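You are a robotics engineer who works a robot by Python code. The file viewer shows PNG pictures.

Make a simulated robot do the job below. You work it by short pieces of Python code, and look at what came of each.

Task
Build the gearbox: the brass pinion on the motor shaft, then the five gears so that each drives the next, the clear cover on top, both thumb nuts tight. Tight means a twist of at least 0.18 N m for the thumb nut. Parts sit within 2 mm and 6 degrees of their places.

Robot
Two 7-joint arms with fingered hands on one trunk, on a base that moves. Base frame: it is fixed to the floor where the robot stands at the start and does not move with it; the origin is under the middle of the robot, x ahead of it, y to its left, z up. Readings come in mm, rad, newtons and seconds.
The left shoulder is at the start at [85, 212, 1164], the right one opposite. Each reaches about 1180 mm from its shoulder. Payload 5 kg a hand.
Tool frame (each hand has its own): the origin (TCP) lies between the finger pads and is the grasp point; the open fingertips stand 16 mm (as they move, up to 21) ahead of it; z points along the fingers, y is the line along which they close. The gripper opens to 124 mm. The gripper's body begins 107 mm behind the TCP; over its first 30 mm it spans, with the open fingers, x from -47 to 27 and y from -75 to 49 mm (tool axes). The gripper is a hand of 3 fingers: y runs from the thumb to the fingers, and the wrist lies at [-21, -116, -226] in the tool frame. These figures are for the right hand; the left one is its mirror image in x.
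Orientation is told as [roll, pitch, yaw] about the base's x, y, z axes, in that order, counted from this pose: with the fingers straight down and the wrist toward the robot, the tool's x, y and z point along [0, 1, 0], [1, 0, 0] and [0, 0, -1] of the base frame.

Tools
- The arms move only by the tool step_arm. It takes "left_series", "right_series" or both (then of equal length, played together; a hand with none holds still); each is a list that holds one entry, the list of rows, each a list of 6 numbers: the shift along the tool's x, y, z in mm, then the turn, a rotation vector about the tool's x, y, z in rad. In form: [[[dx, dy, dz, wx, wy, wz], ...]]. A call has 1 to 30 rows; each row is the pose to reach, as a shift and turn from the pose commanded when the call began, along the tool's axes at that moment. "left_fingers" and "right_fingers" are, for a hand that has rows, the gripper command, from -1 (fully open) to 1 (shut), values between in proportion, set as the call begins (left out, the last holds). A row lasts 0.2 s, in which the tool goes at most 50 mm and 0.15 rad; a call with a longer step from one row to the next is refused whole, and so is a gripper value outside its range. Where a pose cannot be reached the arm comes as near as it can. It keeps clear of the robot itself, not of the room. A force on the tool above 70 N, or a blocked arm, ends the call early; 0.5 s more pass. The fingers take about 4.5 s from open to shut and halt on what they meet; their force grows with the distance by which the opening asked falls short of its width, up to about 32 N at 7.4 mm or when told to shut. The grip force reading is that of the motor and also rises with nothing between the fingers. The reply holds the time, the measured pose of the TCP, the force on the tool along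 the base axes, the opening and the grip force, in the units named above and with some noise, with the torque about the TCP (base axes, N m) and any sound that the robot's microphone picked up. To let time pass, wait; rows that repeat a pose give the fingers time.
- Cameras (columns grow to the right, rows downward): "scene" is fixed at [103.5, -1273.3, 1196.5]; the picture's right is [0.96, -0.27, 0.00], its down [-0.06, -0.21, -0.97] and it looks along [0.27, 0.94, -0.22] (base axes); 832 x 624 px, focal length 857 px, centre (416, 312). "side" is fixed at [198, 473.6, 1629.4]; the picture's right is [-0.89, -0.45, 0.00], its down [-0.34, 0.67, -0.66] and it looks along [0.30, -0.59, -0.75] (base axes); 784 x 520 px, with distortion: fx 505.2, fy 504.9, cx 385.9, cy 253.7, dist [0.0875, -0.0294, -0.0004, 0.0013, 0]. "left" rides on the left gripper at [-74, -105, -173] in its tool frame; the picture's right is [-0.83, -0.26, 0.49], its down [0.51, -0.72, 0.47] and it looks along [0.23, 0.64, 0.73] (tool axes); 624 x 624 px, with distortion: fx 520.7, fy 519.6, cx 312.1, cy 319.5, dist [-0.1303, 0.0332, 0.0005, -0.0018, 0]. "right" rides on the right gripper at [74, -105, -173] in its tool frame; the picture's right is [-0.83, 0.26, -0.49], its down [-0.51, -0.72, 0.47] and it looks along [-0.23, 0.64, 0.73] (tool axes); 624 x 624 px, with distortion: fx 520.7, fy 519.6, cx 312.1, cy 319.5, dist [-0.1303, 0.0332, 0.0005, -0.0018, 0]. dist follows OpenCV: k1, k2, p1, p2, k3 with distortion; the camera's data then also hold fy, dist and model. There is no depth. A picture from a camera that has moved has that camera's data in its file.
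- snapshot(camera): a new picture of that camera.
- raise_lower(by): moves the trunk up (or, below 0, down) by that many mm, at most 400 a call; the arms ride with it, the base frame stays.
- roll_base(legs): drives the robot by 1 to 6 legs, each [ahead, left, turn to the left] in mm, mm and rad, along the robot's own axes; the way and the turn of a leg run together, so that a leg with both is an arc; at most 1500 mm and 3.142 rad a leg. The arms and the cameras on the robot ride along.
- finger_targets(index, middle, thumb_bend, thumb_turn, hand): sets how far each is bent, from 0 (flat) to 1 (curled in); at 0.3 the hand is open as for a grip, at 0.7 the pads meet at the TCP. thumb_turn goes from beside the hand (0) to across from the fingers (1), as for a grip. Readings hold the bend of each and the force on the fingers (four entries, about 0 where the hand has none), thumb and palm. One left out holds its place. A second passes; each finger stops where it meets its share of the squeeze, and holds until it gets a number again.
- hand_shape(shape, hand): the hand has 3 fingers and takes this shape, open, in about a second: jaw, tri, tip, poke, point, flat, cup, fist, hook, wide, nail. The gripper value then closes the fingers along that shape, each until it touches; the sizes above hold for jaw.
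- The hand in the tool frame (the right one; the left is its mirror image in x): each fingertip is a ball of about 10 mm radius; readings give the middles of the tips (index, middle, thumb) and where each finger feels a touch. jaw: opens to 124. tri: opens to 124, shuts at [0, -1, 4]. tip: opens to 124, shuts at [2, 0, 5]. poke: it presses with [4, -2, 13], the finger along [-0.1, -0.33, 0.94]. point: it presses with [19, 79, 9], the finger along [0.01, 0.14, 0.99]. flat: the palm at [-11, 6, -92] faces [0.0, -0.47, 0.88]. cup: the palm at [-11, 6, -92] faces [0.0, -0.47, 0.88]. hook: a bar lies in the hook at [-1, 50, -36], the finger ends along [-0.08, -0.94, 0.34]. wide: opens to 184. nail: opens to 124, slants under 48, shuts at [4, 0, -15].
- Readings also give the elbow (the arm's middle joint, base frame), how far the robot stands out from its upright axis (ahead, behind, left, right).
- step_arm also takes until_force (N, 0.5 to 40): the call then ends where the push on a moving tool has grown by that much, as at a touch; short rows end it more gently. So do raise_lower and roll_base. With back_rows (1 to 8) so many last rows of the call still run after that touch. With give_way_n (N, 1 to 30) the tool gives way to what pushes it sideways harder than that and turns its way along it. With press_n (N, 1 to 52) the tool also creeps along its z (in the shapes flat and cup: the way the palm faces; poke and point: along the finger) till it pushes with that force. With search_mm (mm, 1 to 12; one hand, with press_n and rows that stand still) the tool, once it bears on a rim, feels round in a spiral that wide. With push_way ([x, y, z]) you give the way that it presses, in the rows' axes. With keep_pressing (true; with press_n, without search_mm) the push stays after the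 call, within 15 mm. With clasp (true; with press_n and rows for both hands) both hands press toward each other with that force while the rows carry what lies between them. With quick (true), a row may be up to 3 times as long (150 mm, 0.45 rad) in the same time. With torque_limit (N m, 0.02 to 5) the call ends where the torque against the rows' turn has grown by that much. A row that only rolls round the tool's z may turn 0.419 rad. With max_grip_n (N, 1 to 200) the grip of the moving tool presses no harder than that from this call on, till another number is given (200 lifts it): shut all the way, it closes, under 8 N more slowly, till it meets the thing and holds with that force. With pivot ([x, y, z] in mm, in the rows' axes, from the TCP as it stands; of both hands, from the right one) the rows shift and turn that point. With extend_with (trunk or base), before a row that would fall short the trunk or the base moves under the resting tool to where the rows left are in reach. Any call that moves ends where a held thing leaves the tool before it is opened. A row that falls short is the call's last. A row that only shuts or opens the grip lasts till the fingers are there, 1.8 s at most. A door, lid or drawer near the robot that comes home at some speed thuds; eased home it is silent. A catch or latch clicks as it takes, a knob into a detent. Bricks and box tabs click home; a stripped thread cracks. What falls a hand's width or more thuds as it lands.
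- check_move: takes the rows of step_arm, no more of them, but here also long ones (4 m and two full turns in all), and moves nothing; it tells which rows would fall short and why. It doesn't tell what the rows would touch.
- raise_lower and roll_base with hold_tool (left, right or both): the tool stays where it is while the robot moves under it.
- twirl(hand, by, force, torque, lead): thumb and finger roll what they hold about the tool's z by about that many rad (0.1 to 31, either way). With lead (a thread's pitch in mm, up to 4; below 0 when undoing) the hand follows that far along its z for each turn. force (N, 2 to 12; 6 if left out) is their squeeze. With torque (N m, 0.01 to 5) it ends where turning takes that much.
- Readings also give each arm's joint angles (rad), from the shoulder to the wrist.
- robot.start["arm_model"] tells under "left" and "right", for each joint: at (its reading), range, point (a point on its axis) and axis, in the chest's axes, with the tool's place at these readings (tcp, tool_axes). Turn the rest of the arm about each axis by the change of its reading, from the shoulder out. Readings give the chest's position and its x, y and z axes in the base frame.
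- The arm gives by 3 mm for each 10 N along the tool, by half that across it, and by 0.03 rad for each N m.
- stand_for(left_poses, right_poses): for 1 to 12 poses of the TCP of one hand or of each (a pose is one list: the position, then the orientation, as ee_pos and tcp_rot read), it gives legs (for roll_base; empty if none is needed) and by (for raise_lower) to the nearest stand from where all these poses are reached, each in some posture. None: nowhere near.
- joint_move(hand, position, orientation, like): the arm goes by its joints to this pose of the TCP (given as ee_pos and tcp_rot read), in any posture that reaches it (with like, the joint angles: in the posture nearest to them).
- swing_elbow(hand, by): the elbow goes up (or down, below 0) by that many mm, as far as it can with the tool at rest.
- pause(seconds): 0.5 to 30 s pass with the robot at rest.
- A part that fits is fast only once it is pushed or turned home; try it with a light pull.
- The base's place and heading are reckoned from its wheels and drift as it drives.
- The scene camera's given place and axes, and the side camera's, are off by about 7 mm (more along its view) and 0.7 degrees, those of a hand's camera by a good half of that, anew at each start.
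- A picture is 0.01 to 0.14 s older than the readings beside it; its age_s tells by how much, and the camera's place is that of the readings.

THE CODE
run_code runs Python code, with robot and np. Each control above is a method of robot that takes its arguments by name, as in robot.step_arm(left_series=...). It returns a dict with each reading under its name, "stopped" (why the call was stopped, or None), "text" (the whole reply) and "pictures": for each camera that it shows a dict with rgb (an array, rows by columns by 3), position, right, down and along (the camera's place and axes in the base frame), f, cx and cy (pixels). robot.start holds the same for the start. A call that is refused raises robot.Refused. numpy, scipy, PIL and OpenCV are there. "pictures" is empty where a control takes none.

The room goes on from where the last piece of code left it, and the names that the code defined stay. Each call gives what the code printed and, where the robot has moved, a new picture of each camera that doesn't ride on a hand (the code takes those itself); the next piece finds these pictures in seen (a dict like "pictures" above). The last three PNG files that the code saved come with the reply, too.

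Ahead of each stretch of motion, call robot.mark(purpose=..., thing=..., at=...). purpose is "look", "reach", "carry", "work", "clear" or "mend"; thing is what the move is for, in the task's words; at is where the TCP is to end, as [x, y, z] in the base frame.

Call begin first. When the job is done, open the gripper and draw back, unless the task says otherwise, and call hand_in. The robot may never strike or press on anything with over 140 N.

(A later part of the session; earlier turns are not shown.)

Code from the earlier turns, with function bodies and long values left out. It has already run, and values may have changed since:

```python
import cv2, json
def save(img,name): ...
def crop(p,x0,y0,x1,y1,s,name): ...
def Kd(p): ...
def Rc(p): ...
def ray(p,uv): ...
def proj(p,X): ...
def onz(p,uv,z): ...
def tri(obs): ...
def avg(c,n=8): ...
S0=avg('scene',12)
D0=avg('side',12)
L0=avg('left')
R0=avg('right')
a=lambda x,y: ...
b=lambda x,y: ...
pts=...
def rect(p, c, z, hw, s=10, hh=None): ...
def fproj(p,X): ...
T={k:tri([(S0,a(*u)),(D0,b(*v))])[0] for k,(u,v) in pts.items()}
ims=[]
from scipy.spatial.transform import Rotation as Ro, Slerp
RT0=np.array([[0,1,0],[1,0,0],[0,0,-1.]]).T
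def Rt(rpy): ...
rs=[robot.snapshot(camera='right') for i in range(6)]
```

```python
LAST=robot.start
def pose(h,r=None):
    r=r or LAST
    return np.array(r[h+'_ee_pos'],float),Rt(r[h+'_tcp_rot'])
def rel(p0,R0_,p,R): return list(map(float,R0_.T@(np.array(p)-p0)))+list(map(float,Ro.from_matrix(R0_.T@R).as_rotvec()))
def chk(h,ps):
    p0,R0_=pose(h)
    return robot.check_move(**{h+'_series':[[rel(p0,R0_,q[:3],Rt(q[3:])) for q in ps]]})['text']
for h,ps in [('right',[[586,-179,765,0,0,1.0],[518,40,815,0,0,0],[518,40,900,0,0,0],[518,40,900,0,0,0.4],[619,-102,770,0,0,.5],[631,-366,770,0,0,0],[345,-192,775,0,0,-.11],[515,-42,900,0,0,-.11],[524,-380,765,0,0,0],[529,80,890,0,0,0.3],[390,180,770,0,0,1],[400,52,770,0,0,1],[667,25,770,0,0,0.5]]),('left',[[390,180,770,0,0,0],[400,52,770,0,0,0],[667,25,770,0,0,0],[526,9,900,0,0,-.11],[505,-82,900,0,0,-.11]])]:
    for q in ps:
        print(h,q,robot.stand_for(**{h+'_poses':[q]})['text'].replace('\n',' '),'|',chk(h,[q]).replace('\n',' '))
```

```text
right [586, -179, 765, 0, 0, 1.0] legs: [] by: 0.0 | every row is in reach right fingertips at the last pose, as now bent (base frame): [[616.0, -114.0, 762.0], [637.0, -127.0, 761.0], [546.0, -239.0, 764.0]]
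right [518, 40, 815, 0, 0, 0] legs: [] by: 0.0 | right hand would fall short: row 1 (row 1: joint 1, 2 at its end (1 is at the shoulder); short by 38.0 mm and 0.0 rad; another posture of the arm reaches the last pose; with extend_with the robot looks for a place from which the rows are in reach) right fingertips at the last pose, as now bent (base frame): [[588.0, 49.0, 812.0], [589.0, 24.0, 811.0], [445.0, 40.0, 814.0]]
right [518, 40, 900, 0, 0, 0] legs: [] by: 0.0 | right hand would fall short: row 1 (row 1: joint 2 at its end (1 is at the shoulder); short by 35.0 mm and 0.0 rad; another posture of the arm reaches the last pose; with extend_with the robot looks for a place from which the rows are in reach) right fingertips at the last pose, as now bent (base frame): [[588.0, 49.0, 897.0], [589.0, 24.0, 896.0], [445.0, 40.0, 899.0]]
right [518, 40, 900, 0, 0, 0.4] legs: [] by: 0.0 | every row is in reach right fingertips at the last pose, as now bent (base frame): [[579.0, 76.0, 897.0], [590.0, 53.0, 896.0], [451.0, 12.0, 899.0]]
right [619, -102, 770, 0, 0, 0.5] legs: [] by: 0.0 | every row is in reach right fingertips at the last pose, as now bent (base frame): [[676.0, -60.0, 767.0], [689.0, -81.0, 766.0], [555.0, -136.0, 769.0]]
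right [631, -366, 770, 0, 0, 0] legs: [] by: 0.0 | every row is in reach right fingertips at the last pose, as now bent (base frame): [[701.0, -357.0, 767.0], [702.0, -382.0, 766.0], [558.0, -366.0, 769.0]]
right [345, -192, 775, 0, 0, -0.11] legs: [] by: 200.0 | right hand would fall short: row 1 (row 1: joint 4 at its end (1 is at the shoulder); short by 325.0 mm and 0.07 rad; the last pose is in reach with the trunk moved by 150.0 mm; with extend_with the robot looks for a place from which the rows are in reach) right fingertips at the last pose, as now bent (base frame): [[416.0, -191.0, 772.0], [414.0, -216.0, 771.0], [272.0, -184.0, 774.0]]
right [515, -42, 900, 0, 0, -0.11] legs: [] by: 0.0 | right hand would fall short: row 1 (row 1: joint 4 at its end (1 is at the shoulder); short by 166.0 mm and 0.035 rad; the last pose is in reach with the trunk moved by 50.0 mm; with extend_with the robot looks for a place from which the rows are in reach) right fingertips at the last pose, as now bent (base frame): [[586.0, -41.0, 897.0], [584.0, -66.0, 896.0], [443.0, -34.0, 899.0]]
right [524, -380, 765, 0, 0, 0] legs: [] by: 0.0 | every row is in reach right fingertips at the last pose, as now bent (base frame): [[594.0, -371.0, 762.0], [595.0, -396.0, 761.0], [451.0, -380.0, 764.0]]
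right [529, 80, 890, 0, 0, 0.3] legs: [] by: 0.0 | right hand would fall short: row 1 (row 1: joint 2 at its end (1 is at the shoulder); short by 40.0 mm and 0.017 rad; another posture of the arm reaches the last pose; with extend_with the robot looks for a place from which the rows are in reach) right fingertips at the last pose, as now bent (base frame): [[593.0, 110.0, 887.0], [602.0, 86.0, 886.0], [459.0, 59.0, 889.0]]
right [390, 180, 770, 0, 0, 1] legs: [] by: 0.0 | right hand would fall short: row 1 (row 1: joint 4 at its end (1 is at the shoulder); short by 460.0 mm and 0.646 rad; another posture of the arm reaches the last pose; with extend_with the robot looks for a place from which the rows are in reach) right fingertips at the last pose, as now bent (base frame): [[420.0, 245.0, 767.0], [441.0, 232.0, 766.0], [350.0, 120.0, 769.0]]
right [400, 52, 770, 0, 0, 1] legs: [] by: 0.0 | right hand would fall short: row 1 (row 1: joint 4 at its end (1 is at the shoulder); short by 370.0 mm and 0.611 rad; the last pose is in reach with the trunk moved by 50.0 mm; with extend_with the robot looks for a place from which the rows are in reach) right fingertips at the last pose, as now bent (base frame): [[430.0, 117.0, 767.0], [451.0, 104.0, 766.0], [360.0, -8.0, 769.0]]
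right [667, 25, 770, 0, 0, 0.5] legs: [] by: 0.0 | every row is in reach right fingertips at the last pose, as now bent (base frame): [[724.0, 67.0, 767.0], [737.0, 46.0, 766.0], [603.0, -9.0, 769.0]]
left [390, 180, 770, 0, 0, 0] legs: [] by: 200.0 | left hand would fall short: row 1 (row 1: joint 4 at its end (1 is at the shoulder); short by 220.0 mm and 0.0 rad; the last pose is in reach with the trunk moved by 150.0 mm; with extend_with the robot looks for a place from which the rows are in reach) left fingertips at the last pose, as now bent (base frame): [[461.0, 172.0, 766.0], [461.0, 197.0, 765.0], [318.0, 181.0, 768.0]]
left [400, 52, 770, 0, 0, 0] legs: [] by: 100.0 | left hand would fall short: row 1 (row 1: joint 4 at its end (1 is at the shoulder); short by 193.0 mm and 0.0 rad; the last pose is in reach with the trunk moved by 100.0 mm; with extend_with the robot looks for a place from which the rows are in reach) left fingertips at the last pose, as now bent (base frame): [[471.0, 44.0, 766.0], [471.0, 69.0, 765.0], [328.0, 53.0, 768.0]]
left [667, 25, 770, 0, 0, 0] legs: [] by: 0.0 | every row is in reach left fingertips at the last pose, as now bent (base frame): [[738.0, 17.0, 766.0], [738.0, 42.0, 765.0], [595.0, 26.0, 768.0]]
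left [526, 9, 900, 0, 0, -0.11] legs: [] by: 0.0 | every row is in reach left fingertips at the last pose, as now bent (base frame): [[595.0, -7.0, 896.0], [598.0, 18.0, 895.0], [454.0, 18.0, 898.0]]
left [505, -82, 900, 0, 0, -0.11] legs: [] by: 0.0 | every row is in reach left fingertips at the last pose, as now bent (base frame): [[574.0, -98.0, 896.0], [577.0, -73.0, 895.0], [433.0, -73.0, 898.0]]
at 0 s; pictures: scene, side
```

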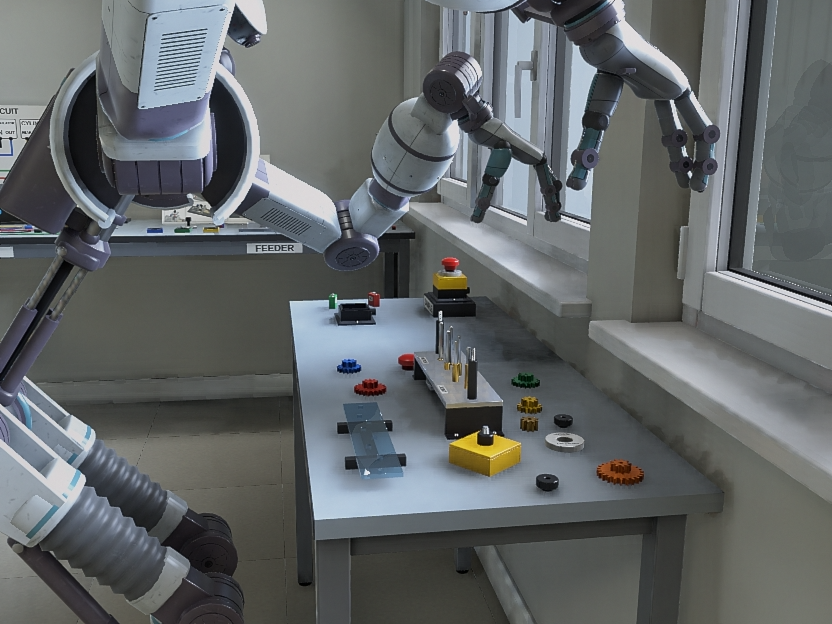

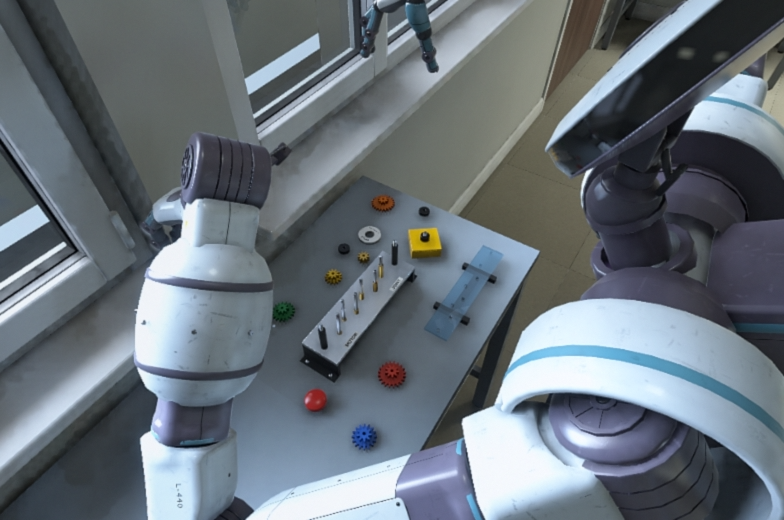

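```python
def show(r,h):
    print('t',r['time_s'],'stop',r['stopped'],'|',h,r[h+'_ee_pos'],r[h+'_tcp_rot'],'F',r[h+'_wrist_force'],'T',r[h+'_torque'],'gap',r[h+'_finger_gap'],'grip',r[h+'_gripper_force'],'tips',r[h+'_fingertips'],'ff',r[h+'_finger forces'])
robot.mark(purpose='reach',thing='brass pinion',at=[586,-179,770])
LAST=robot.raise_lower(by=200)
print(LAST['text'])
for h,ps in [('right',[[586,-179,765,0,0,1.0],[586,-179,900,0,0,1.0],[518,40,900,0,0,0],[518,40,815,0,0,0],[619,-102,770,0,0,.5],[631,-366,770,0,0,0],[345,-192,820,0,0,-.11],[345,-192,775,0,0,-.11],[380,-170,900,0,0,-.11],[515,-42,900,0,0,-.11],[524,-380,765,0,0,0],[529,80,890,0,0,0.3]]),('left',[[390,180,850,0,0,0],[390,180,770,0,0,0],[420,150,900,0,0,0],[526,9,900,0,0,-.11],[400,52,850,0,0,0],[400,52,770,0,0,0],[505,-82,900,0,0,-.11],[667,25,770,0,0,0]])]:
    print(chk(h,ps))
```

```text
time_s: 3.0
left_ee_pos: [684.7, 132.7, 1226.2]
left_tcp_rot: [-0.002, 0.005, -0.001]
left_wrist_force: [0.6, -0.6, -0.1]
left_torque: [0.05, 0.03, -0.01]
left_finger_gap: 123.8
left_gripper_force: 0.0
left_shape: jaw
left_bend: [0.3, 0.3, 0.3, 0.97]
left_finger forces: [0.1, 0.0, 0.0, 0.1, 0.0, 0.0]
left_fingertips: [[-9.1, 70.9, 3.7], [15.1, 71.7, 4.9], [0.4, -72.4, 2.6]]
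left_joint angles: [1.122, 0.51, -0.59, 1.981, 0.648, -1.92, 0.75]
left_elbow: [381.0, 430.6, 1157.6]
right_ee_pos: [612.1, -393.9, 1328.9]
right_tcp_rot: [-0.001, 0.004, 0.002]
right_wrist_force: [0.4, -0.1, -0.4]
right_torque: [-0.01, 0.03, 0.0]
right_finger_gap: 123.7
right_gripper_force: 0.1
right_shape: jaw
right_bend: [0.3, 0.3, 0.3, 0.97]
right_finger forces: [0.0, 0.1, 0.0, 0.1, 0.0, 0.0]
right_fingertips: [[8.9, 70.1, 3.9], [-15.9, 71.5, 5.2], [-0.3, -71.9, 3.0]]
right_joint angles: [-0.096, 2.119, 0.323, 2.005, 1.655, -0.864, 0.731]
right_elbow: [103.2, -613.9, 1616.6]
trunk travel left (down, up): [-557.0, 6.0]
robot x, y, heading: [-1.1, 2.7, -0.002]
stands out: [779.0, 260.0, 519.0, 711.0]
chest position: [-7.4, -0.7, 1376.9]
chest axes: [[0.9891, 0.0001, -0.147], [-0.0001, 1.0, 0.0001], [0.147, -0.0001, 0.9891]]
right hand would fall short: row 1, 2, 3, 4, 5, 6, 7, 8, 9, 10, 11, 12 (row 1: joint 1, 2 at its end (1 is at the shoulder); short by 66.0 mm and 0.105 rad; another posture of the arm reaches the last pose; with extend_with the robot looks for a place from which the rows are in reach)
right fingertips at the last pose, as now bent (base frame): [[595.0, 111.0, 887.0], [603.0, 87.0, 886.0], [461.0, 60.0, 889.0]]
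every row is in reach
left fingertips at the last pose, as now bent (base frame): [[736.0, 16.0, 769.0], [737.0, 41.0, 768.0], [593.0, 25.0, 770.0]]
at 3 s; pictures: scene, side
```

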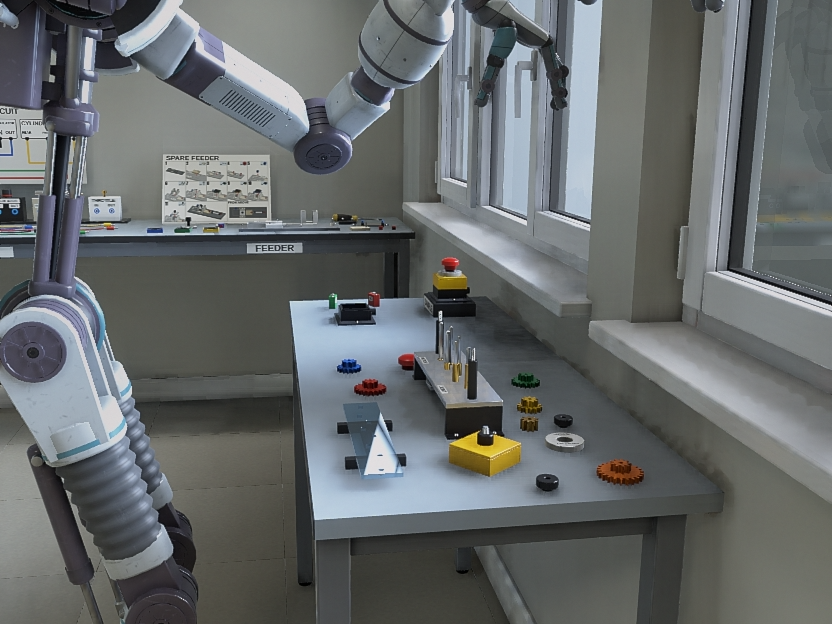

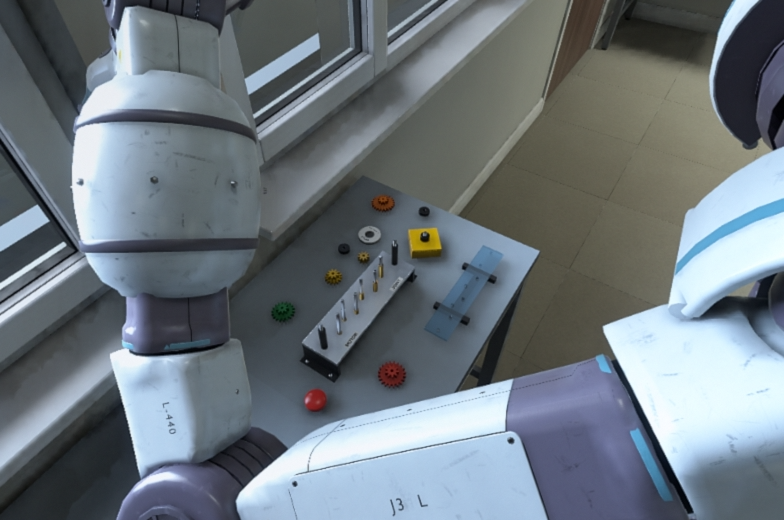

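```python
from scipy.optimize import least_squares
AM=robot.start['arm_model']
def fk(h,q,r=None):
    r=r or LAST;m=AM[h];R=np.eye(3);t=np.zeros(3);J=[]
    for i in range(7):
        p=np.array(m['point'][i]);J.append(R@p+t)
        Ri=Ro.from_rotvec(np.array(m['axis'][i])*(q[i]-m['at'][i])).as_matrix()
        t=t+R@(p-Ri@p);R=R@Ri
    C=np.array(r['chest axes']).T;c=np.array(r['chest position'])
    return C@(R@np.array(m['tcp'])+t)+c, C@R@np.array(m['tool_axes']).T,(C@np.array(J).T).T+c
for h in ['left','right']:
    p,R,J=fk(h,LAST[h+'_joint angles']);print(p,R.ravel(),J[3])
def ik(h,ps,q0,w=0.02):
    rg=np.array(AM[h]['range']);Rg=Rt(ps[3:])
    def f(q):
        p,R,J=fk(h,q)
        return np.r_[(p-ps[:3])/100,Ro.from_matrix(R@Rg.T).as_rotvec()*3,w*(q-q0)]
    s=least_squares(f,np.clip(q0,rg[:,0]+.01,rg[:,1]-.01),bounds=(rg[:,0],rg[:,1]))
    return s.x,np.linalg.norm(s.fun[:6]),fk(h,s.x)[2][3]
rng=np.random.default_rng(0);rg=np.array(AM['right']['range'])
for i in range(25):
    q,e,el=ik('right',np.array([540,-230,950,0,0,0.9]),rng.uniform(rg[:,0],rg[:,1])*.7)
    if e<.02: print(q,el)
```

```text
[ 683.67  131.88 1227.17] [ 0.    1.   -0.01  1.   -0.   -0.   -0.   -0.01 -1.  ] [ 382.61  427.18 1158.8 ]
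[ 613.06 -393.6  1327.83] [-0.  1. -0.  1.  0.  0.  0. -0. -1.] [ 107.96 -614.84 1617.09]
[ 0.63  1.08 -0.73  2.08 -1.95  0.98  3.  ] [ 149.65 -623.59 1168.27]
[ 2.09 -0.4   2.52  2.09 -1.09 -1.27 -2.68] [ 441.43  -44.81 1508.29]
[ 0.32  0.68 -0.18  2.08 -2.11  1.41  2.78] [ 112.66 -507.86 1009.44]
[ 0.31  0.25  0.12  2.08 -2.36  1.78  2.49] [ 120.78 -335.26  922.98]
[ 0.3   0.37  0.04  2.09  0.86 -1.69 -0.56] [ 114.28 -384.71  937.9 ]
[ 1.82  1.16 -2.17  2.09 -1.89  0.47 -3.  ] [ 233.33 -638.31 1376.38]
[ 1.83  1.15 -2.17  2.09 -1.89  0.47 -3.  ] [ 233.84 -638.04 1377.52]
[ 0.48  0.98 -0.52  2.09  1.15 -1.11 -0.2 ] [ 134.64 -599.12 1117.6 ]
[ 0.3   0.56 -0.09  2.09  0.97 -1.52 -0.43] [ 110.49 -464.28  977.53]
[ 0.74  1.13 -0.87  2.09  1.21 -0.91 -0.1 ] [ 159.12 -633.58 1197.05]
[ 0.63  1.08 -0.73  2.08 -1.95  0.98  3.  ] [ 149.59 -623.59 1168.25]
[ 0.34  0.73 -0.23  2.08 -2.09  1.36  2.81] [ 114.85 -526.76 1026.25]
[ 0.35  0.78 -0.27  2.09  1.07 -1.32 -0.31] [ 117.17 -540.94 1040.34]
[ 2.12 -0.36  2.57  2.09  2.03  1.22  0.43] [ 443.21  -63.93 1524.18]
[ 0.3   0.51 -0.06  2.09  0.94 -1.56 -0.46] [ 110.54 -445.54  966.25]
[ 0.63  1.08 -0.73  2.08 -1.95  0.98  3.  ] [ 149.69 -623.67 1168.47]
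[ 0.76  1.14 -0.9   2.09  1.21 -0.9  -0.1 ] [ 160.79 -635.02 1201.94]
[ 0.3   0.52 -0.06  2.09  0.95 -1.56 -0.46] [ 110.53 -447.58  967.41]
[ 1.03  1.2  -1.22  2.09  1.23 -0.78 -0.04] [ 178.98 -645.37 1251.45]
at 3 s; pictures: none, as the robot has not moved
```

```python
qg,e,el=ik('right',np.array([585,-245,950,0,0,1.0]),np.array([0.48,0.98,-0.52,2.09,1.15,-1.11,-0.2]));print(qg,e,el)
q0=np.array(LAST['right_joint angles'])
for s in np.linspace(0,1,11):
    p,R,J=fk('right',q0+(qg-q0)*s);print(p,p+R@[0,91,15],J[3])
print('table corner',tri([(S0,(723,492)),(D0,(364,176))]),tri([(S0,(316,520)),(D0,(539,251))]))
q=qg
for ps in [[586,-179,765,0,0,1.0],[518,40,900,0,0,0],[518,40,815,0,0,0],[619,-102,770,0,0,.5],[631,-366,770,0,0,0],[345,-192,820,0,0,-.11],[345,-192,775,0,0,-.11],[400,-150,900,0,0,-.11],[515,-42,900,0,0,-.11],[524,-380,765,0,0,0],[529,80,890,0,0,0.3]]:
    q,e,el=ik('right',np.array(ps),q);print(ps,q,round(e,3),el)
```

```text
[ 0.58  0.93 -0.54  1.94  1.27 -1.16 -0.41] 8.247380831886434e-05 [ 166.95 -583.72 1112.32]
[ 613.06 -393.6  1327.83] [ 703.99 -393.44 1312.4 ] [ 107.96 -614.84 1617.09]
[ 598.77 -444.68 1299.23] [ 689.54 -443.15 1283.  ] [  82.99 -644.04 1571.21]
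[ 584.28 -481.37 1261.42] [ 674.69 -476.83 1243.78] [  64.08 -666.49 1520.06]
[ 571.77 -502.52 1216.84] [ 661.47 -493.17 1197.56] [  52.05 -681.79 1465.12]
[ 562.79 -507.62 1168.36] [ 651.21 -491.66 1147.56] [  47.45 -689.71 1408.01]
[ 558.19 -496.8  1119.02] [ 644.44 -472.53 1097.19] [  50.52 -690.11 1350.42]
[ 558.1  -470.8  1071.79] [ 640.92 -436.78 1049.68] [  61.17 -682.99 1294.08]
[ 561.99 -430.84 1029.35] [ 639.72 -386.07 1007.89] [  78.98 -668.48 1240.64]
[ 568.81 -378.56  993.92] [ 639.39 -322.62  974.03] [ 103.24 -646.83 1191.66]
[ 577.06 -315.91  967.14] [ 638.16 -249.1   949.53] [ 132.97 -618.42 1148.5 ]
[ 585. -245.  950.] [ 634.17 -168.42  935.  ] [ 166.95 -583.72 1112.32]
table corner (array([ 728.15, -443.13,  750.36]), [0.7, 0.7]) (array([ 237.69, -386.93,  752.64]), [0.0, 0.0])
[586, -179, 765, 0, 0, 1.0] [ 0.48  0.72 -0.68  1.71  1.07 -0.95 -0.51] 0.0 [ 161.78 -512.67 1030.83]
[518, 40, 900, 0, 0, 0] [ 0.32  0.13 -0.67  2.11 -0.19 -1.66  0.64] 0.0 [ 124.2  -249.87  908.86]
[518, 40, 815, 0, 0, 0] [ 0.26  0.16 -0.69  1.99 -0.22 -1.47  0.69] 0.0 [  91.45 -266.02  903.75]
[619, -102, 770, 0, 0, 0.5] [ 0.41  0.47 -0.58  1.77  0.47 -1.07  0.12] 0.0 [ 154.77 -413.15  962.08]
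[631, -366, 770, 0, 0, 0] [ 0.24  0.64 -0.24  1.73  0.45 -1.03  0.34] 0.0 [  84.8  -492.19  990.95]
[345, -192, 820, 0, 0, -0.11] [-0.33  0.43 -0.26  2.42 -0.12 -1.29  0.62] 0.0 [-157.82 -405.22  968.92]
[345, -192, 775, 0, 0, -0.11] [-0.35  0.42 -0.28  2.33 -0.15 -1.19  0.64] 0.0 [-166.73 -400.31  970.46]
[400, -150, 900, 0, 0, -0.11] [-0.08  0.33 -0.33  2.47 -0.11 -1.59  0.55] 0.0 [ -56.96 -357.49  921.9 ]
[515, -42, 900, 0, 0, -0.11] [ 0.21  0.12 -0.48  2.19 -0.22 -1.65  0.55] 0.0 [  75.01 -254.14  900.09]
[524, -380, 765, 0, 0, 0] [-0.04  0.55  0.01  1.93  0.42 -1.06  0.21] 0.0 [ -29.88 -462.75  966.83]
[529, 80, 890, 0, 0, 0.3] [ 0.29  0.02 -0.58  2.05 -0.09 -1.53  0.28] 0.0 [ 108.5  -201.75  903.99]
at 3 s; pictures: none, as the robot has not moved
```

```python
VIEWS={'S0':S0,'D0':D0}
L0['hand']='left';R0['hand']='right';VIEWS['L0']=L0;VIEWS['R0']=R0
def view(h,name,n=6):
    p=avg(h,n);p['hand']=h;p['tcp'],p['R']=pose(h);p['tips']=np.array(LAST[h+'_fingertips']);VIEWS[name]=p;return p
LAST=robot.hand_shape(shape='tip',hand='right');show(LAST,'right')
LAST=robot.joint_move(hand='right',position=[585,-245,950],orientation=[0,0,1.0],like=[float(x) for x in qg]);show(LAST,'right')
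print(LAST['right_joint angles'],LAST['chest position'])
R1=view('right','R1');print({k:v for k,v in R1.items() if k!='rgb'})
crop(R1,0,0,624,624,2,'a.png')
```

```text
t 3.9 stop None | right [610.9, -392.6, 1328.8] [0.0, 0.0, 0.003] F [0.0, 0.0, -0.2] T [0.02, -0.02, 0.04] gap 115.9 grip 0.1 tips [[0.5, 70.9, 2.9], [-13.7, -3.7, -51.9], [-0.3, -71.9, 3.0]] ff [0.0, 0.0, 0.1, 0.0, 0.0, 0.0]
t 8.8 stop None | right [584.6, -244.6, 951.4] [0.0, -0.003, 0.998] F [0.0, -0.2, 0.4] T [0.01, -0.01, 0.01] gap 115.9 grip 0.0 tips [[0.5, 70.9, 2.9], [-13.9, -4.1, -57.2], [-0.3, -71.9, 3.0]] ff [0.1, 0.1, 0.1, 0.0, 0.1, 0.0]
[0.583, 0.923, -0.538, 1.93, 1.269, -1.155, -0.41] [-10.4, -0.0, 1376.7]
{'position': array([ 466.18, -293.67, 1122.77]), 'right': array([ 0.84, -0.23,  0.49]), 'down': array([ 0.04, -0.88, -0.47]), 'along': array([ 0.54,  0.42, -0.73]), 'f': 520.7, 'cx': 312.1, 'cy': 319.5, 'fy': 519.6, 'dist': array([-0.13,  0.03,  0.  , -0.  ,  0.  ]), 'model': 'radial', 'age_s': 0.042, 'hand': 'right', 'tcp': array([ 584.6, -244.6,  951.4]), 'R': array([[-0.84,  0.54,  0.  ],
       [ 0.54,  0.84,  0.  ],
       [ 0.  ,  0.  , -1.  ]]), 'tips': array([[  0.5,  70.9,   2.9],
       [-13.9,  -4.1, -57.2],
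       [ -0.3, -71.9,   3. ]])}
at 11 s; pictures: scene, side, a.png
```

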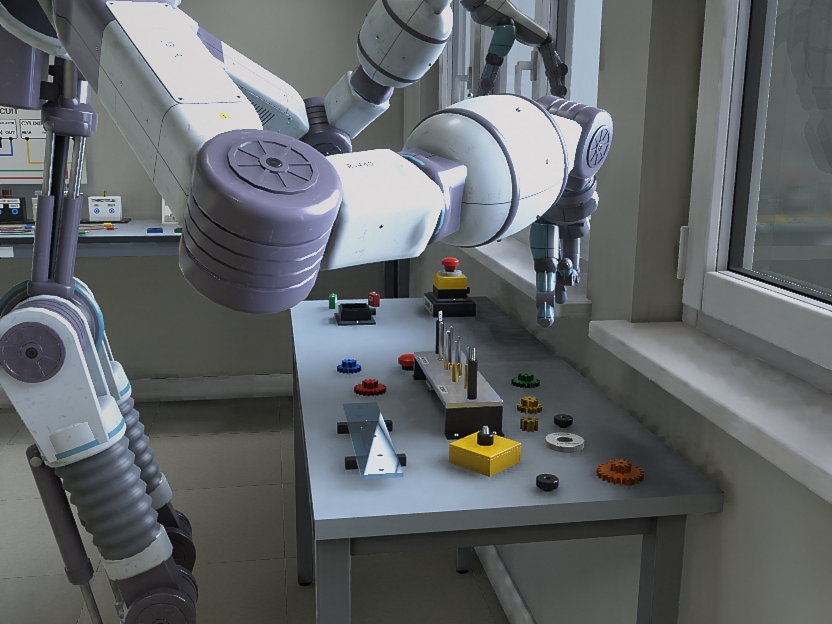

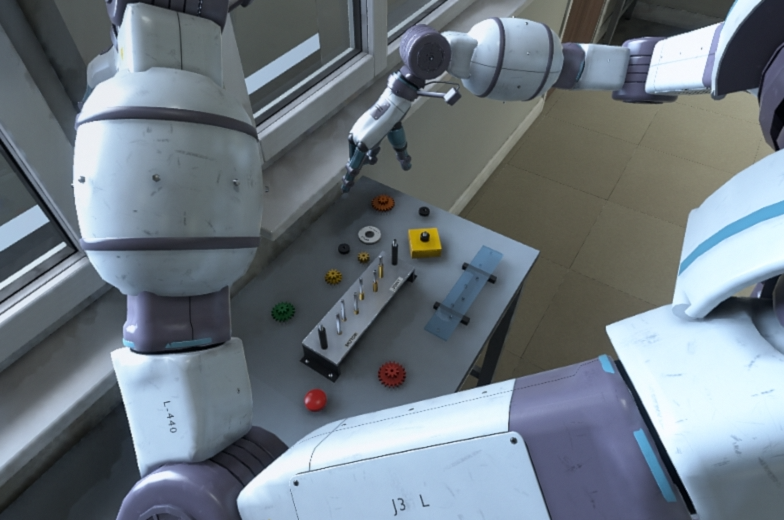

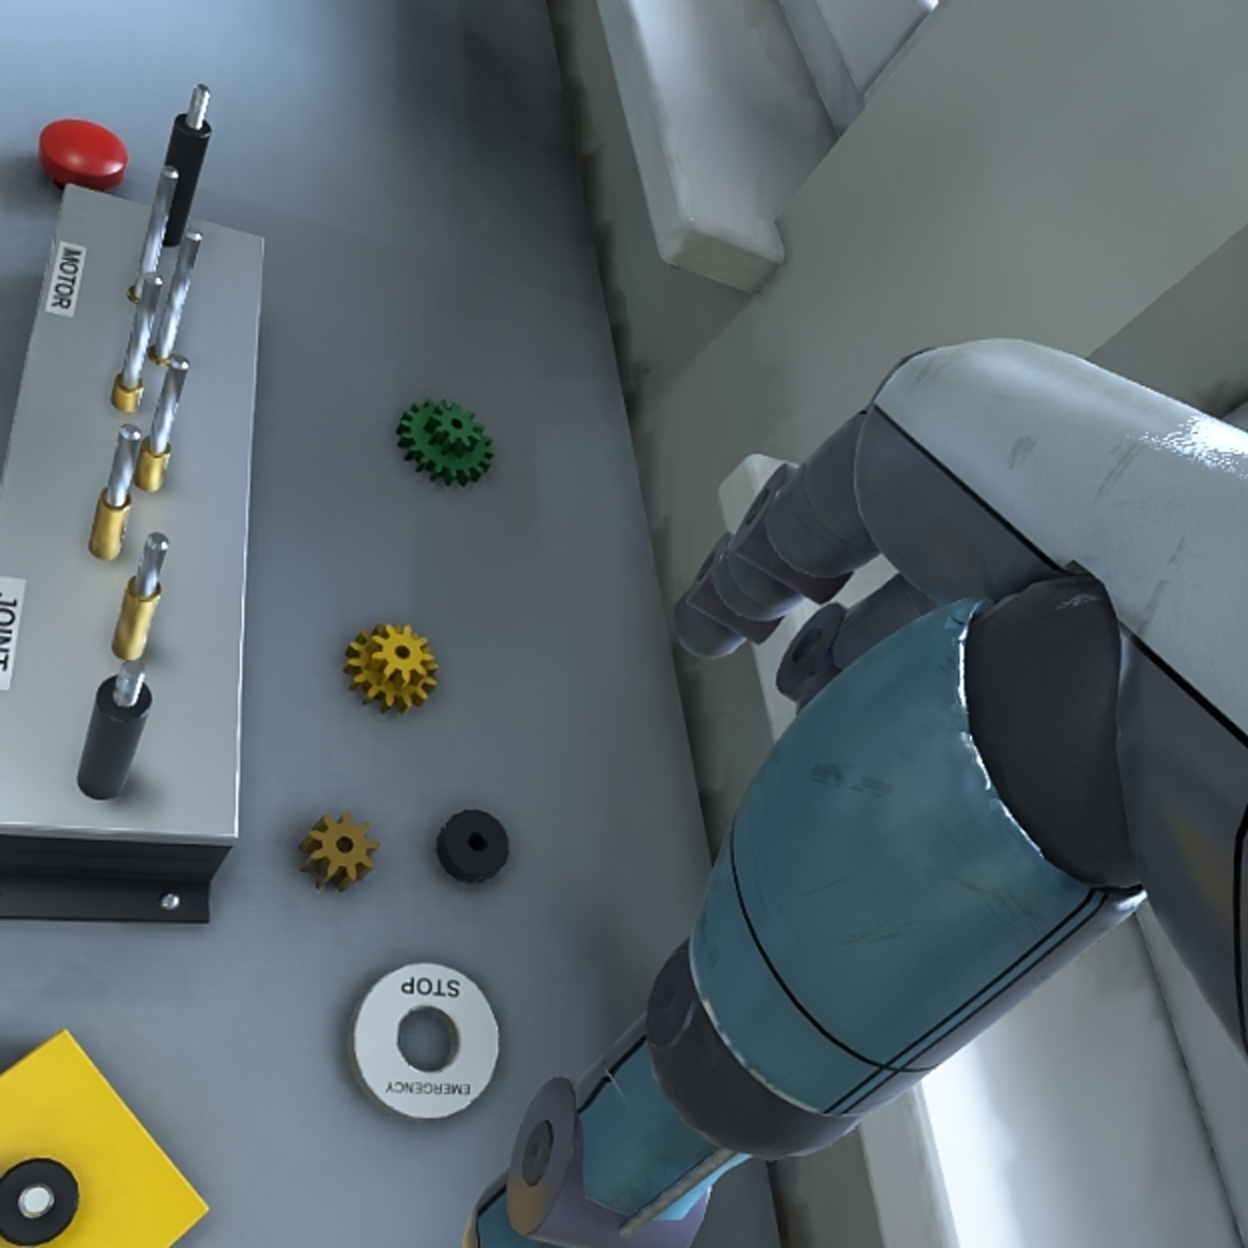

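```python
def tiles(p,cs,hw=16,s=10,ncol=4,name='a.png',marks=None,gain=1.0):
    out=[]
    for c in cs:
        x0=int(round(c[0]))-hw;y0=int(round(c[1]))-hw
        M=np.array([[s,0,-s*x0],[0,s,-s*y0]],float)   # tile px = s*(img px - origin)
        t=cv2.warpAffine(p['rgb'],M,(2*hw*s,2*hw*s),flags=cv2.INTER_CUBIC)
        if gain!=1: t=(255*(t/255.)**(1/gain)).astype(np.uint8)
        if marks is not None:
            for m in marks: cv2.circle(t,(int(round(s*(m[0]-x0))),int(round(s*(m[1]-y0)))),1,(255,0,255),-1)
        cv2.putText(t,f'{x0},{y0}',(3,14),0,.5,(255,255,0),1);t[0]=255;t[:,0]=255
        out.append(t)
    while len(out)%ncol: out.append(out[0]*0)
    im=np.vstack([np.hstack(out[i:i+ncol]) for i in range(0,len(out),ncol)]);save(im,name);return im
crop(R1,45,30,125,215,7,'a.png')
crop(R1,25,200,105,410,6,'b.png')
tiles(R1,[(170,425),(196,334),(222,221),(236,423)],28,10,2,'c.png',gain=1.4);
```

```text
at 11 s; pictures: a.png, b.png, c.png
```

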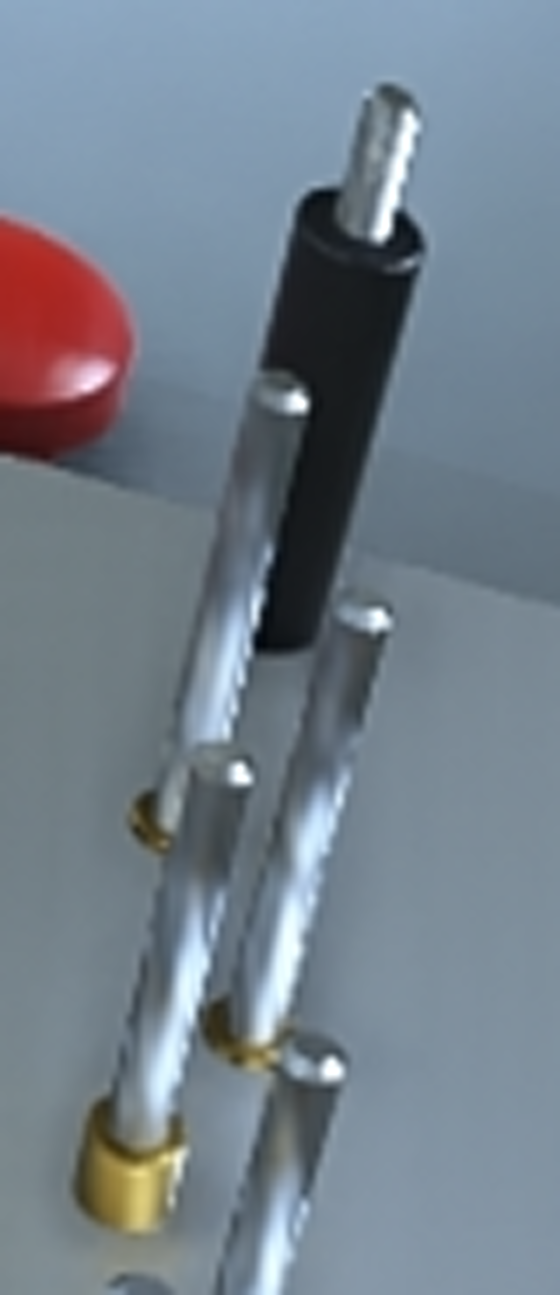

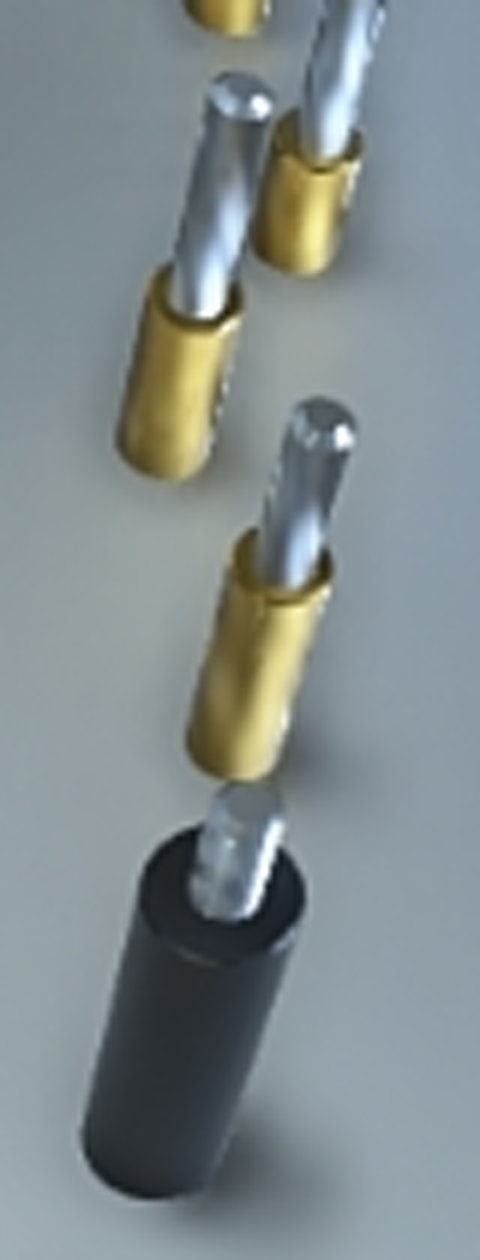

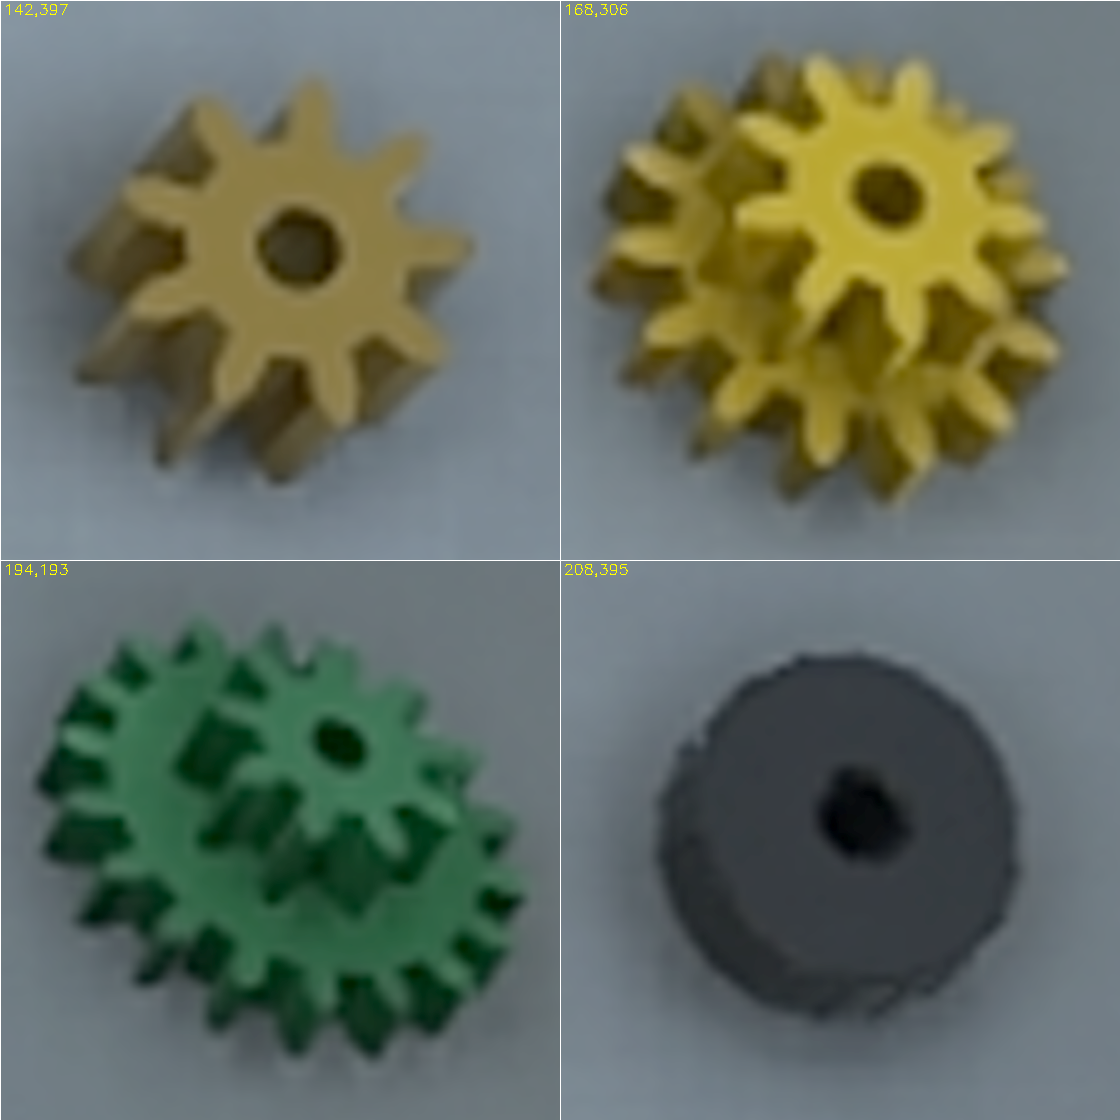

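```python
def cp(x0,y0,s): return lambda X,Y:(x0+(X+.5)/s-.5,y0+(Y+.5)/s-.5)
OBS=[]  # (view,point,uv,sigma)
for k,(u,v) in pts.items():
    OBS+= [('S0',k,a(*u),.5),('D0',k,b(*v),.5)]
A_=cp(45,30,7);B_=cp(25,200,6);C_=cp(0,0,2)
for k,uv in dict(postM=A_(396,101),s0=A_(283,386),s1=A_(365,606),s2=A_(224,760),s3=A_(315,1052),s4=B_(240,92),s5=B_(323,418),postJ=B_(250,806),pinion=(171.9,421.6),yellow=(200.7,325.5),green=(228,211.4),nutB=(238.1,420.2),cNL=C_(67,184),cFR=C_(237,836)).items(): OBS.append(('R1',k,uv,.4))
OBS+=[('L0','green',cp(544,445,8)(448,293),.3),('R0','orange',cp(70,475,8)(977-640,308),.3)]
def corr(p,m,e=None):
    q=dict(p);R=Rc(p);u,s,vt=np.linalg.svd(R);R=u@vt
    pos=np.array(p['position'],float)+R.T@m[:3];R=Ro.from_rotvec(m[3:]).as_matrix()@R
    if e is not None:
        E=Ro.from_rotvec(e[3:]).as_matrix();c=p.get('tcp',pos)
        pos=c+E@(pos-c)+e[:3];R=R@E.T
    q['position']=pos;q['right'],q['down'],q['along']=R;return q
def camof(v): return VIEWS[v].get('hand') or ('scene' if v[0]=='S' else 'side')
EXTRA=[]
def BA(verbose=True):
    global MOUNT,X,VE
    vs=sorted({o[0] for o in OBS});hv=[v for v in vs if 'hand' in VIEWS[v]];cams=['scene','side','left','right']
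    ks=sorted({o[1] for o in OBS})
    X0=[tri([(VIEWS[o[0]],o[2]) for o in OBS if o[1]==k])[0] for k in ks]
    def un(x):
        M={c:x[6*i:6*i+6]*[1,1,1,.01,.01,.01] for i,c in enumerate(cams)};n=24
        E={v:x[n+6*i:n+6*i+6]*[1,1,1,.01,.01,.01] for i,v in enumerate(hv)};n+=6*len(hv)
        return M,E,{k:x[n+3*i:n+3*i+3] for i,k in enumerate(ks)}
    def f(x):
        M,E,X=un(x);r=[]
        C={v:corr(VIEWS[v],M[camof(v)],E.get(v)) for v in vs}
        for v,k,uv,s in OBS: r+=list((fproj(C[v],X[k])[0]-uv)/s)
        for c in cams: r+=list(M[c]/(np.array([4,4,7,.007,.007,.007])*(1 if c in('scene','side') else .55)))
        for v in hv: r+=list(E[v]/(np.array([.5,.5,.5,.0015,.0015,.0015])*VIEWS[v].get('sig',1)))
        for g in [['s%d'%i for i in range(6)],['postM','postJ'],['cNL','cNR','cFR'],['yellow','green','orange','red','blue'],['nutA','nutB'],['cov1','cov2','cov3','cov4']]:
            z=np.array([X[k][2] for k in g]);r+=list((z-z.mean())/.15)
        for e in EXTRA: r+=list(e(M,C,X))
        return np.array(r)
    s=least_squares(f,np.r_[np.zeros(24+6*len(hv)),np.ravel(X0)],loss='soft_l1',f_scale=2)
    MOUNT,VE,X=un(s.x)
    if verbose:
        print('cost',s.cost)
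        for c in cams: print(c,MOUNT[c]*[1,1,1,1000,1000,1000])
        for k in ks: print(k,X[k])
        for i,o in enumerate(OBS):
            if np.abs(s.fun[2*i:2*i+2]).max()>2: print('res',o[:2],s.fun[2*i:2*i+2]*o[3])
        print([round(np.linalg.norm((X['s%d'%i]-X['s%d'%(i+1)])[:2]),2) for i in range(5)])
def cv(v): return corr(VIEWS[v],MOUNT[camof(v)],VE.get(v))
BA()
```

```text
cost 17.656940228552696
scene [ 0.94  3.23 -3.48 -3.19  1.8   9.76]
side [-0.98 -1.38  0.82  1.65 -1.19 -0.74]
left [ 0.94  0.81 -2.59  1.21 -1.59 -0.18]
right [ 0.27 -1.95  0.57 -0.08 -1.11 -2.01]
blue [389.71 179.8  771.28]
cFR [ 540.62 -184.88  801.45]
cNL [487.61  99.93 801.43]
cNR [ 458.26 -177.62  801.41]
cov1 [333.09 -55.39 771.16]
cov2 [384.43 -60.06 771.15]
cov3 [ 354.78 -330.6   771.11]
cov4 [ 304.54 -323.88  771.15]
green [665.3   25.07 771.23]
nutA [ 524.57 -379.17  767.53]
nutB [ 638.41 -181.12  767.51]
orange [ 631.75 -365.15  771.28]
pinion [ 585.85 -179.    768.56]
postJ [ 501.53 -164.43  875.63]
postM [527.67  80.16 875.62]
red [399.43  52.44 771.27]
s0 [517.29  40.69 865.96]
s1 [524.83   9.73 865.99]
s2 [511.33 -15.57 866.  ]
s3 [518.64 -50.49 865.94]
s4 [503.57 -81.1  865.99]
s5 [ 510.42 -118.75  865.97]
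yellow [ 619.07 -100.87  771.31]
[np.float64(31.87), np.float64(28.68), np.float64(35.68), np.float64(34.12), np.float64(38.27)]
at 11 s; pictures: none, as the robot has not moved
```

```python
from scipy.ndimage import map_coordinates, gaussian_filter
from scipy.optimize import minimize
c1=cv('R1')
sp=[onz(c1,[o[2] for o in OBS if o[:2]==('R1','s%d'%i)][0],866) for i in range(6)]
print(np.array(sp),np.linalg.norm(np.diff(sp,axis=0),axis=1))
def gear2d(N,step=.6):
    rp=N*1.25;rr=rp-2.9;rt=rp+2.5;P_=[]
    for i in range(N):
        t=2*np.pi*i/N;c,s=np.cos(t),np.sin(t)
        for r,w in [(np.sqrt(rr**2-1.6**2),-1.6),(rp,-1.5),(rt,-.6),(rt,.6),(rp,1.5),(np.sqrt(rr**2-1.6**2),1.6)]: P_.append((r*c-w*s,r*s+w*c))
    P_=np.array(P_);Q=[];Nn=[]
    for p,q in zip(P_,np.roll(P_,-1,0)):
        L=np.linalg.norm(q-p);n=max(1,int(L/step))
        for j in range(n): Q.append(p+(q-p)*(j+.5)/n);Nn.append([(q-p)[1]/L,-(q-p)[0]/L])
    return np.array(Q),np.array(Nn),P_
def circ2d(r,n=48):
    t=np.arange(n)*2*np.pi/n;Nn=np.c_[np.cos(t),np.sin(t)];return Nn*r,Nn,Nn*r
def place(Q,c,z,ph,Rg=None):
    R=np.array([[np.cos(ph),-np.sin(ph)],[np.sin(ph),np.cos(ph)]])
    return np.c_[Q@R.T+np.array(c[:2]),np.full(len(Q),z)]
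def samp(im,uv): return np.stack([map_coordinates(im[...,i],[uv[:,1],uv[:,0]],order=1,mode='nearest') for i in range(3)],-1)
def prep(p,sg=.5): return gaussian_filter(np.sqrt(p['rgb'].astype(float)),(sg,sg,0))
def escore(p,im,Q,Nn,c,z,ph,d=.4,mask=None):
    u=fproj(p,place(Q+Nn*d,c,z,ph));v=fproj(p,place(Q-Nn*d,c,z,ph))
    g=np.linalg.norm(samp(im,u)-samp(im,v),axis=1)**.7
    return g.mean() if mask is None else g[mask].mean()
def fitgear(p,N,c,z,bore=True,freez=False,rad=0,ph0=None):
    Q,Nn,_=gear2d(N)
    if bore: q,n,_=circ2d(3.2);Q=np.r_[Q,q];Nn=np.r_[Nn,n]
    im=prep(p);g=np.arange(-rad,rad+.01,.7) if rad else [0]
    best=max((escore(p,im,Q,Nn,(c[0]+dx,c[1]+dy),z,ph),c[0]+dx,c[1]+dy,ph) for ph in (np.arange(0,1,.05)*2*np.pi/N if ph0 is None else [ph0]) for dx in g for dy in g)
    x0=np.array([best[1],best[2],best[3]*20,z/5])[:4 if freez else 3]
    s=minimize(lambda x:-escore(p,im,Q,Nn,x[:2],x[3]*5 if freez else z,x[2]/20),x0,method='Nelder-Mead',options=dict(initial_simplex=np.vstack([x0,x0+np.eye(len(x0))*.3]),xatol=.005,fatol=1e-6))
    return np.array([s.x[0],s.x[1],s.x[3]*5 if freez else z]),(s.x[2]/20)%(2*np.pi/N),-s.fun
NT=dict(yellow=14,blue=16,green=18,red=20,orange=22)
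G={};mk=[]
for k in ['pinion','yellow','green']:
    c,ph,sc=fitgear(c1,9,X[k],X[k][2],rad=.7);print(k,c,np.degrees(ph),sc);G[k]=(c,ph)
    mk+=list(fproj(c1,place(gear2d(9)[0],c,c[2],ph)))
    if k=='pinion':
        im=prep(c1);Q,Nn,_=gear2d(9)
        print([(h,round(escore(c1,im,Q,Nn,c,c[2]-h,ph),2)) for h in np.arange(12,20,.5)])
        mk+=list(fproj(c1,place(gear2d(9)[0],c,c[2]-16,ph)))
    else:
        im=prep(c1)
        for N in range(NT[k]-1,NT[k]+2):
            Q,Nn,_=gear2d(N)
            bb=max((escore(c1,im,Q,Nn,c,c[2]-h,p_),h,np.degrees(p_)) for h in np.arange(6,14,.5) for p_ in np.arange(0,1,.04)*2*np.pi/N)
            b2=max((escore(c1,im,Q,Nn,c,c[2]-h,p_),h,np.degrees(p_)) for h in np.arange(15,24,.5) for p_ in np.arange(0,1,.04)*2*np.pi/N)
            print(N,np.array(bb),np.array(b2))
            if N==NT[k]: mk+=list(fproj(c1,place(Q,c,c[2]-bb[1],np.radians(bb[2]))))
tiles(R1,[(170,425),(196,334),(222,221)],28,9,3,'c.png',gain=1.4,marks=mk);
c0=cv('R0');c,ph,sc=fitgear(c0,9,X['orange'],771.3,rad=.7);print(c,np.degrees(ph))
for N in (21,22,23,24): print(N,fitgear(c0,N,c,761,bore=False,rad=.7))
```

```text
[[ 517.34   40.61  866.  ]
 [ 524.81    9.74  866.  ]
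 [ 511.23  -15.47  866.  ]
 [ 518.69  -50.6   866.  ]
 [ 503.54  -81.1   866.  ]
 [ 510.41 -118.75  866.  ]] [31.76 28.63 35.91 34.06 38.27]
pinion [ 585.83 -179.14  768.56] 36.98238898694438 1.9340008106944726
[(np.float64(12.0), np.float64(0.77)), (np.float64(12.5), np.float64(0.78)), (np.float64(13.0), np.float64(0.8)), (np.float64(13.5), np.float64(0.85)), (np.float64(14.0), np.float64(0.9)), (np.float64(14.5), np.float64(0.95)), (np.float64(15.0), np.float64(0.99)), (np.float64(15.5), np.float64(1.01)), (np.float64(16.0), np.float64(0.99)), (np.float64(16.5), np.float64(0.96)), (np.float64(17.0), np.float64(0.9)), (np.float64(17.5), np.float64(0.86)), (np.float64(18.0), np.float64(0.81)), (np.float64(18.5), np.float64(0.77)), (np.float64(19.0), np.float64(0.73)), (np.float64(19.5), np.float64(0.71))]
yellow [ 619.14 -101.    771.31] 30.123826070147526 2.3317427448549948
13 [ 1.53 13.    7.75] [ 1.21 15.   12.18]
14 [ 1.65 10.5  23.66] [ 1.26 16.5  24.69]
15 [ 1.3   8.   13.44] [ 1.02 15.5  13.44]
green [665.18  24.83 771.23] 6.900076866826798 1.4924890044006864
17 [ 1.13 12.   14.4 ] [ 1.12 19.5  14.4 ]
18 [ 1.35 10.5   6.4 ] [ 1.08 17.5   7.2 ]
19 [1. 9. 0.] [ 1. 16.  0.]
[ 631.44 -365.15  771.3 ] 16.423562089445955
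21 (array([ 629.87, -365.02,  761.  ]), np.float64(0.12130320166972557), np.float64(1.0683005927404128))
22 (array([ 631.44, -365.16,  761.  ]), np.float64(0.2534710826814709), np.float64(1.4251386185590544))
23 (array([ 632.49, -364.05,  761.  ]), np.float64(0.14119566249712184), np.float64(0.9905858586042653))
24 (array([ 633.96, -366.68,  761.  ]), np.float64(0.18730077637349385), np.float64(0.8319671969428656))
at 11 s; pictures: c.png
```

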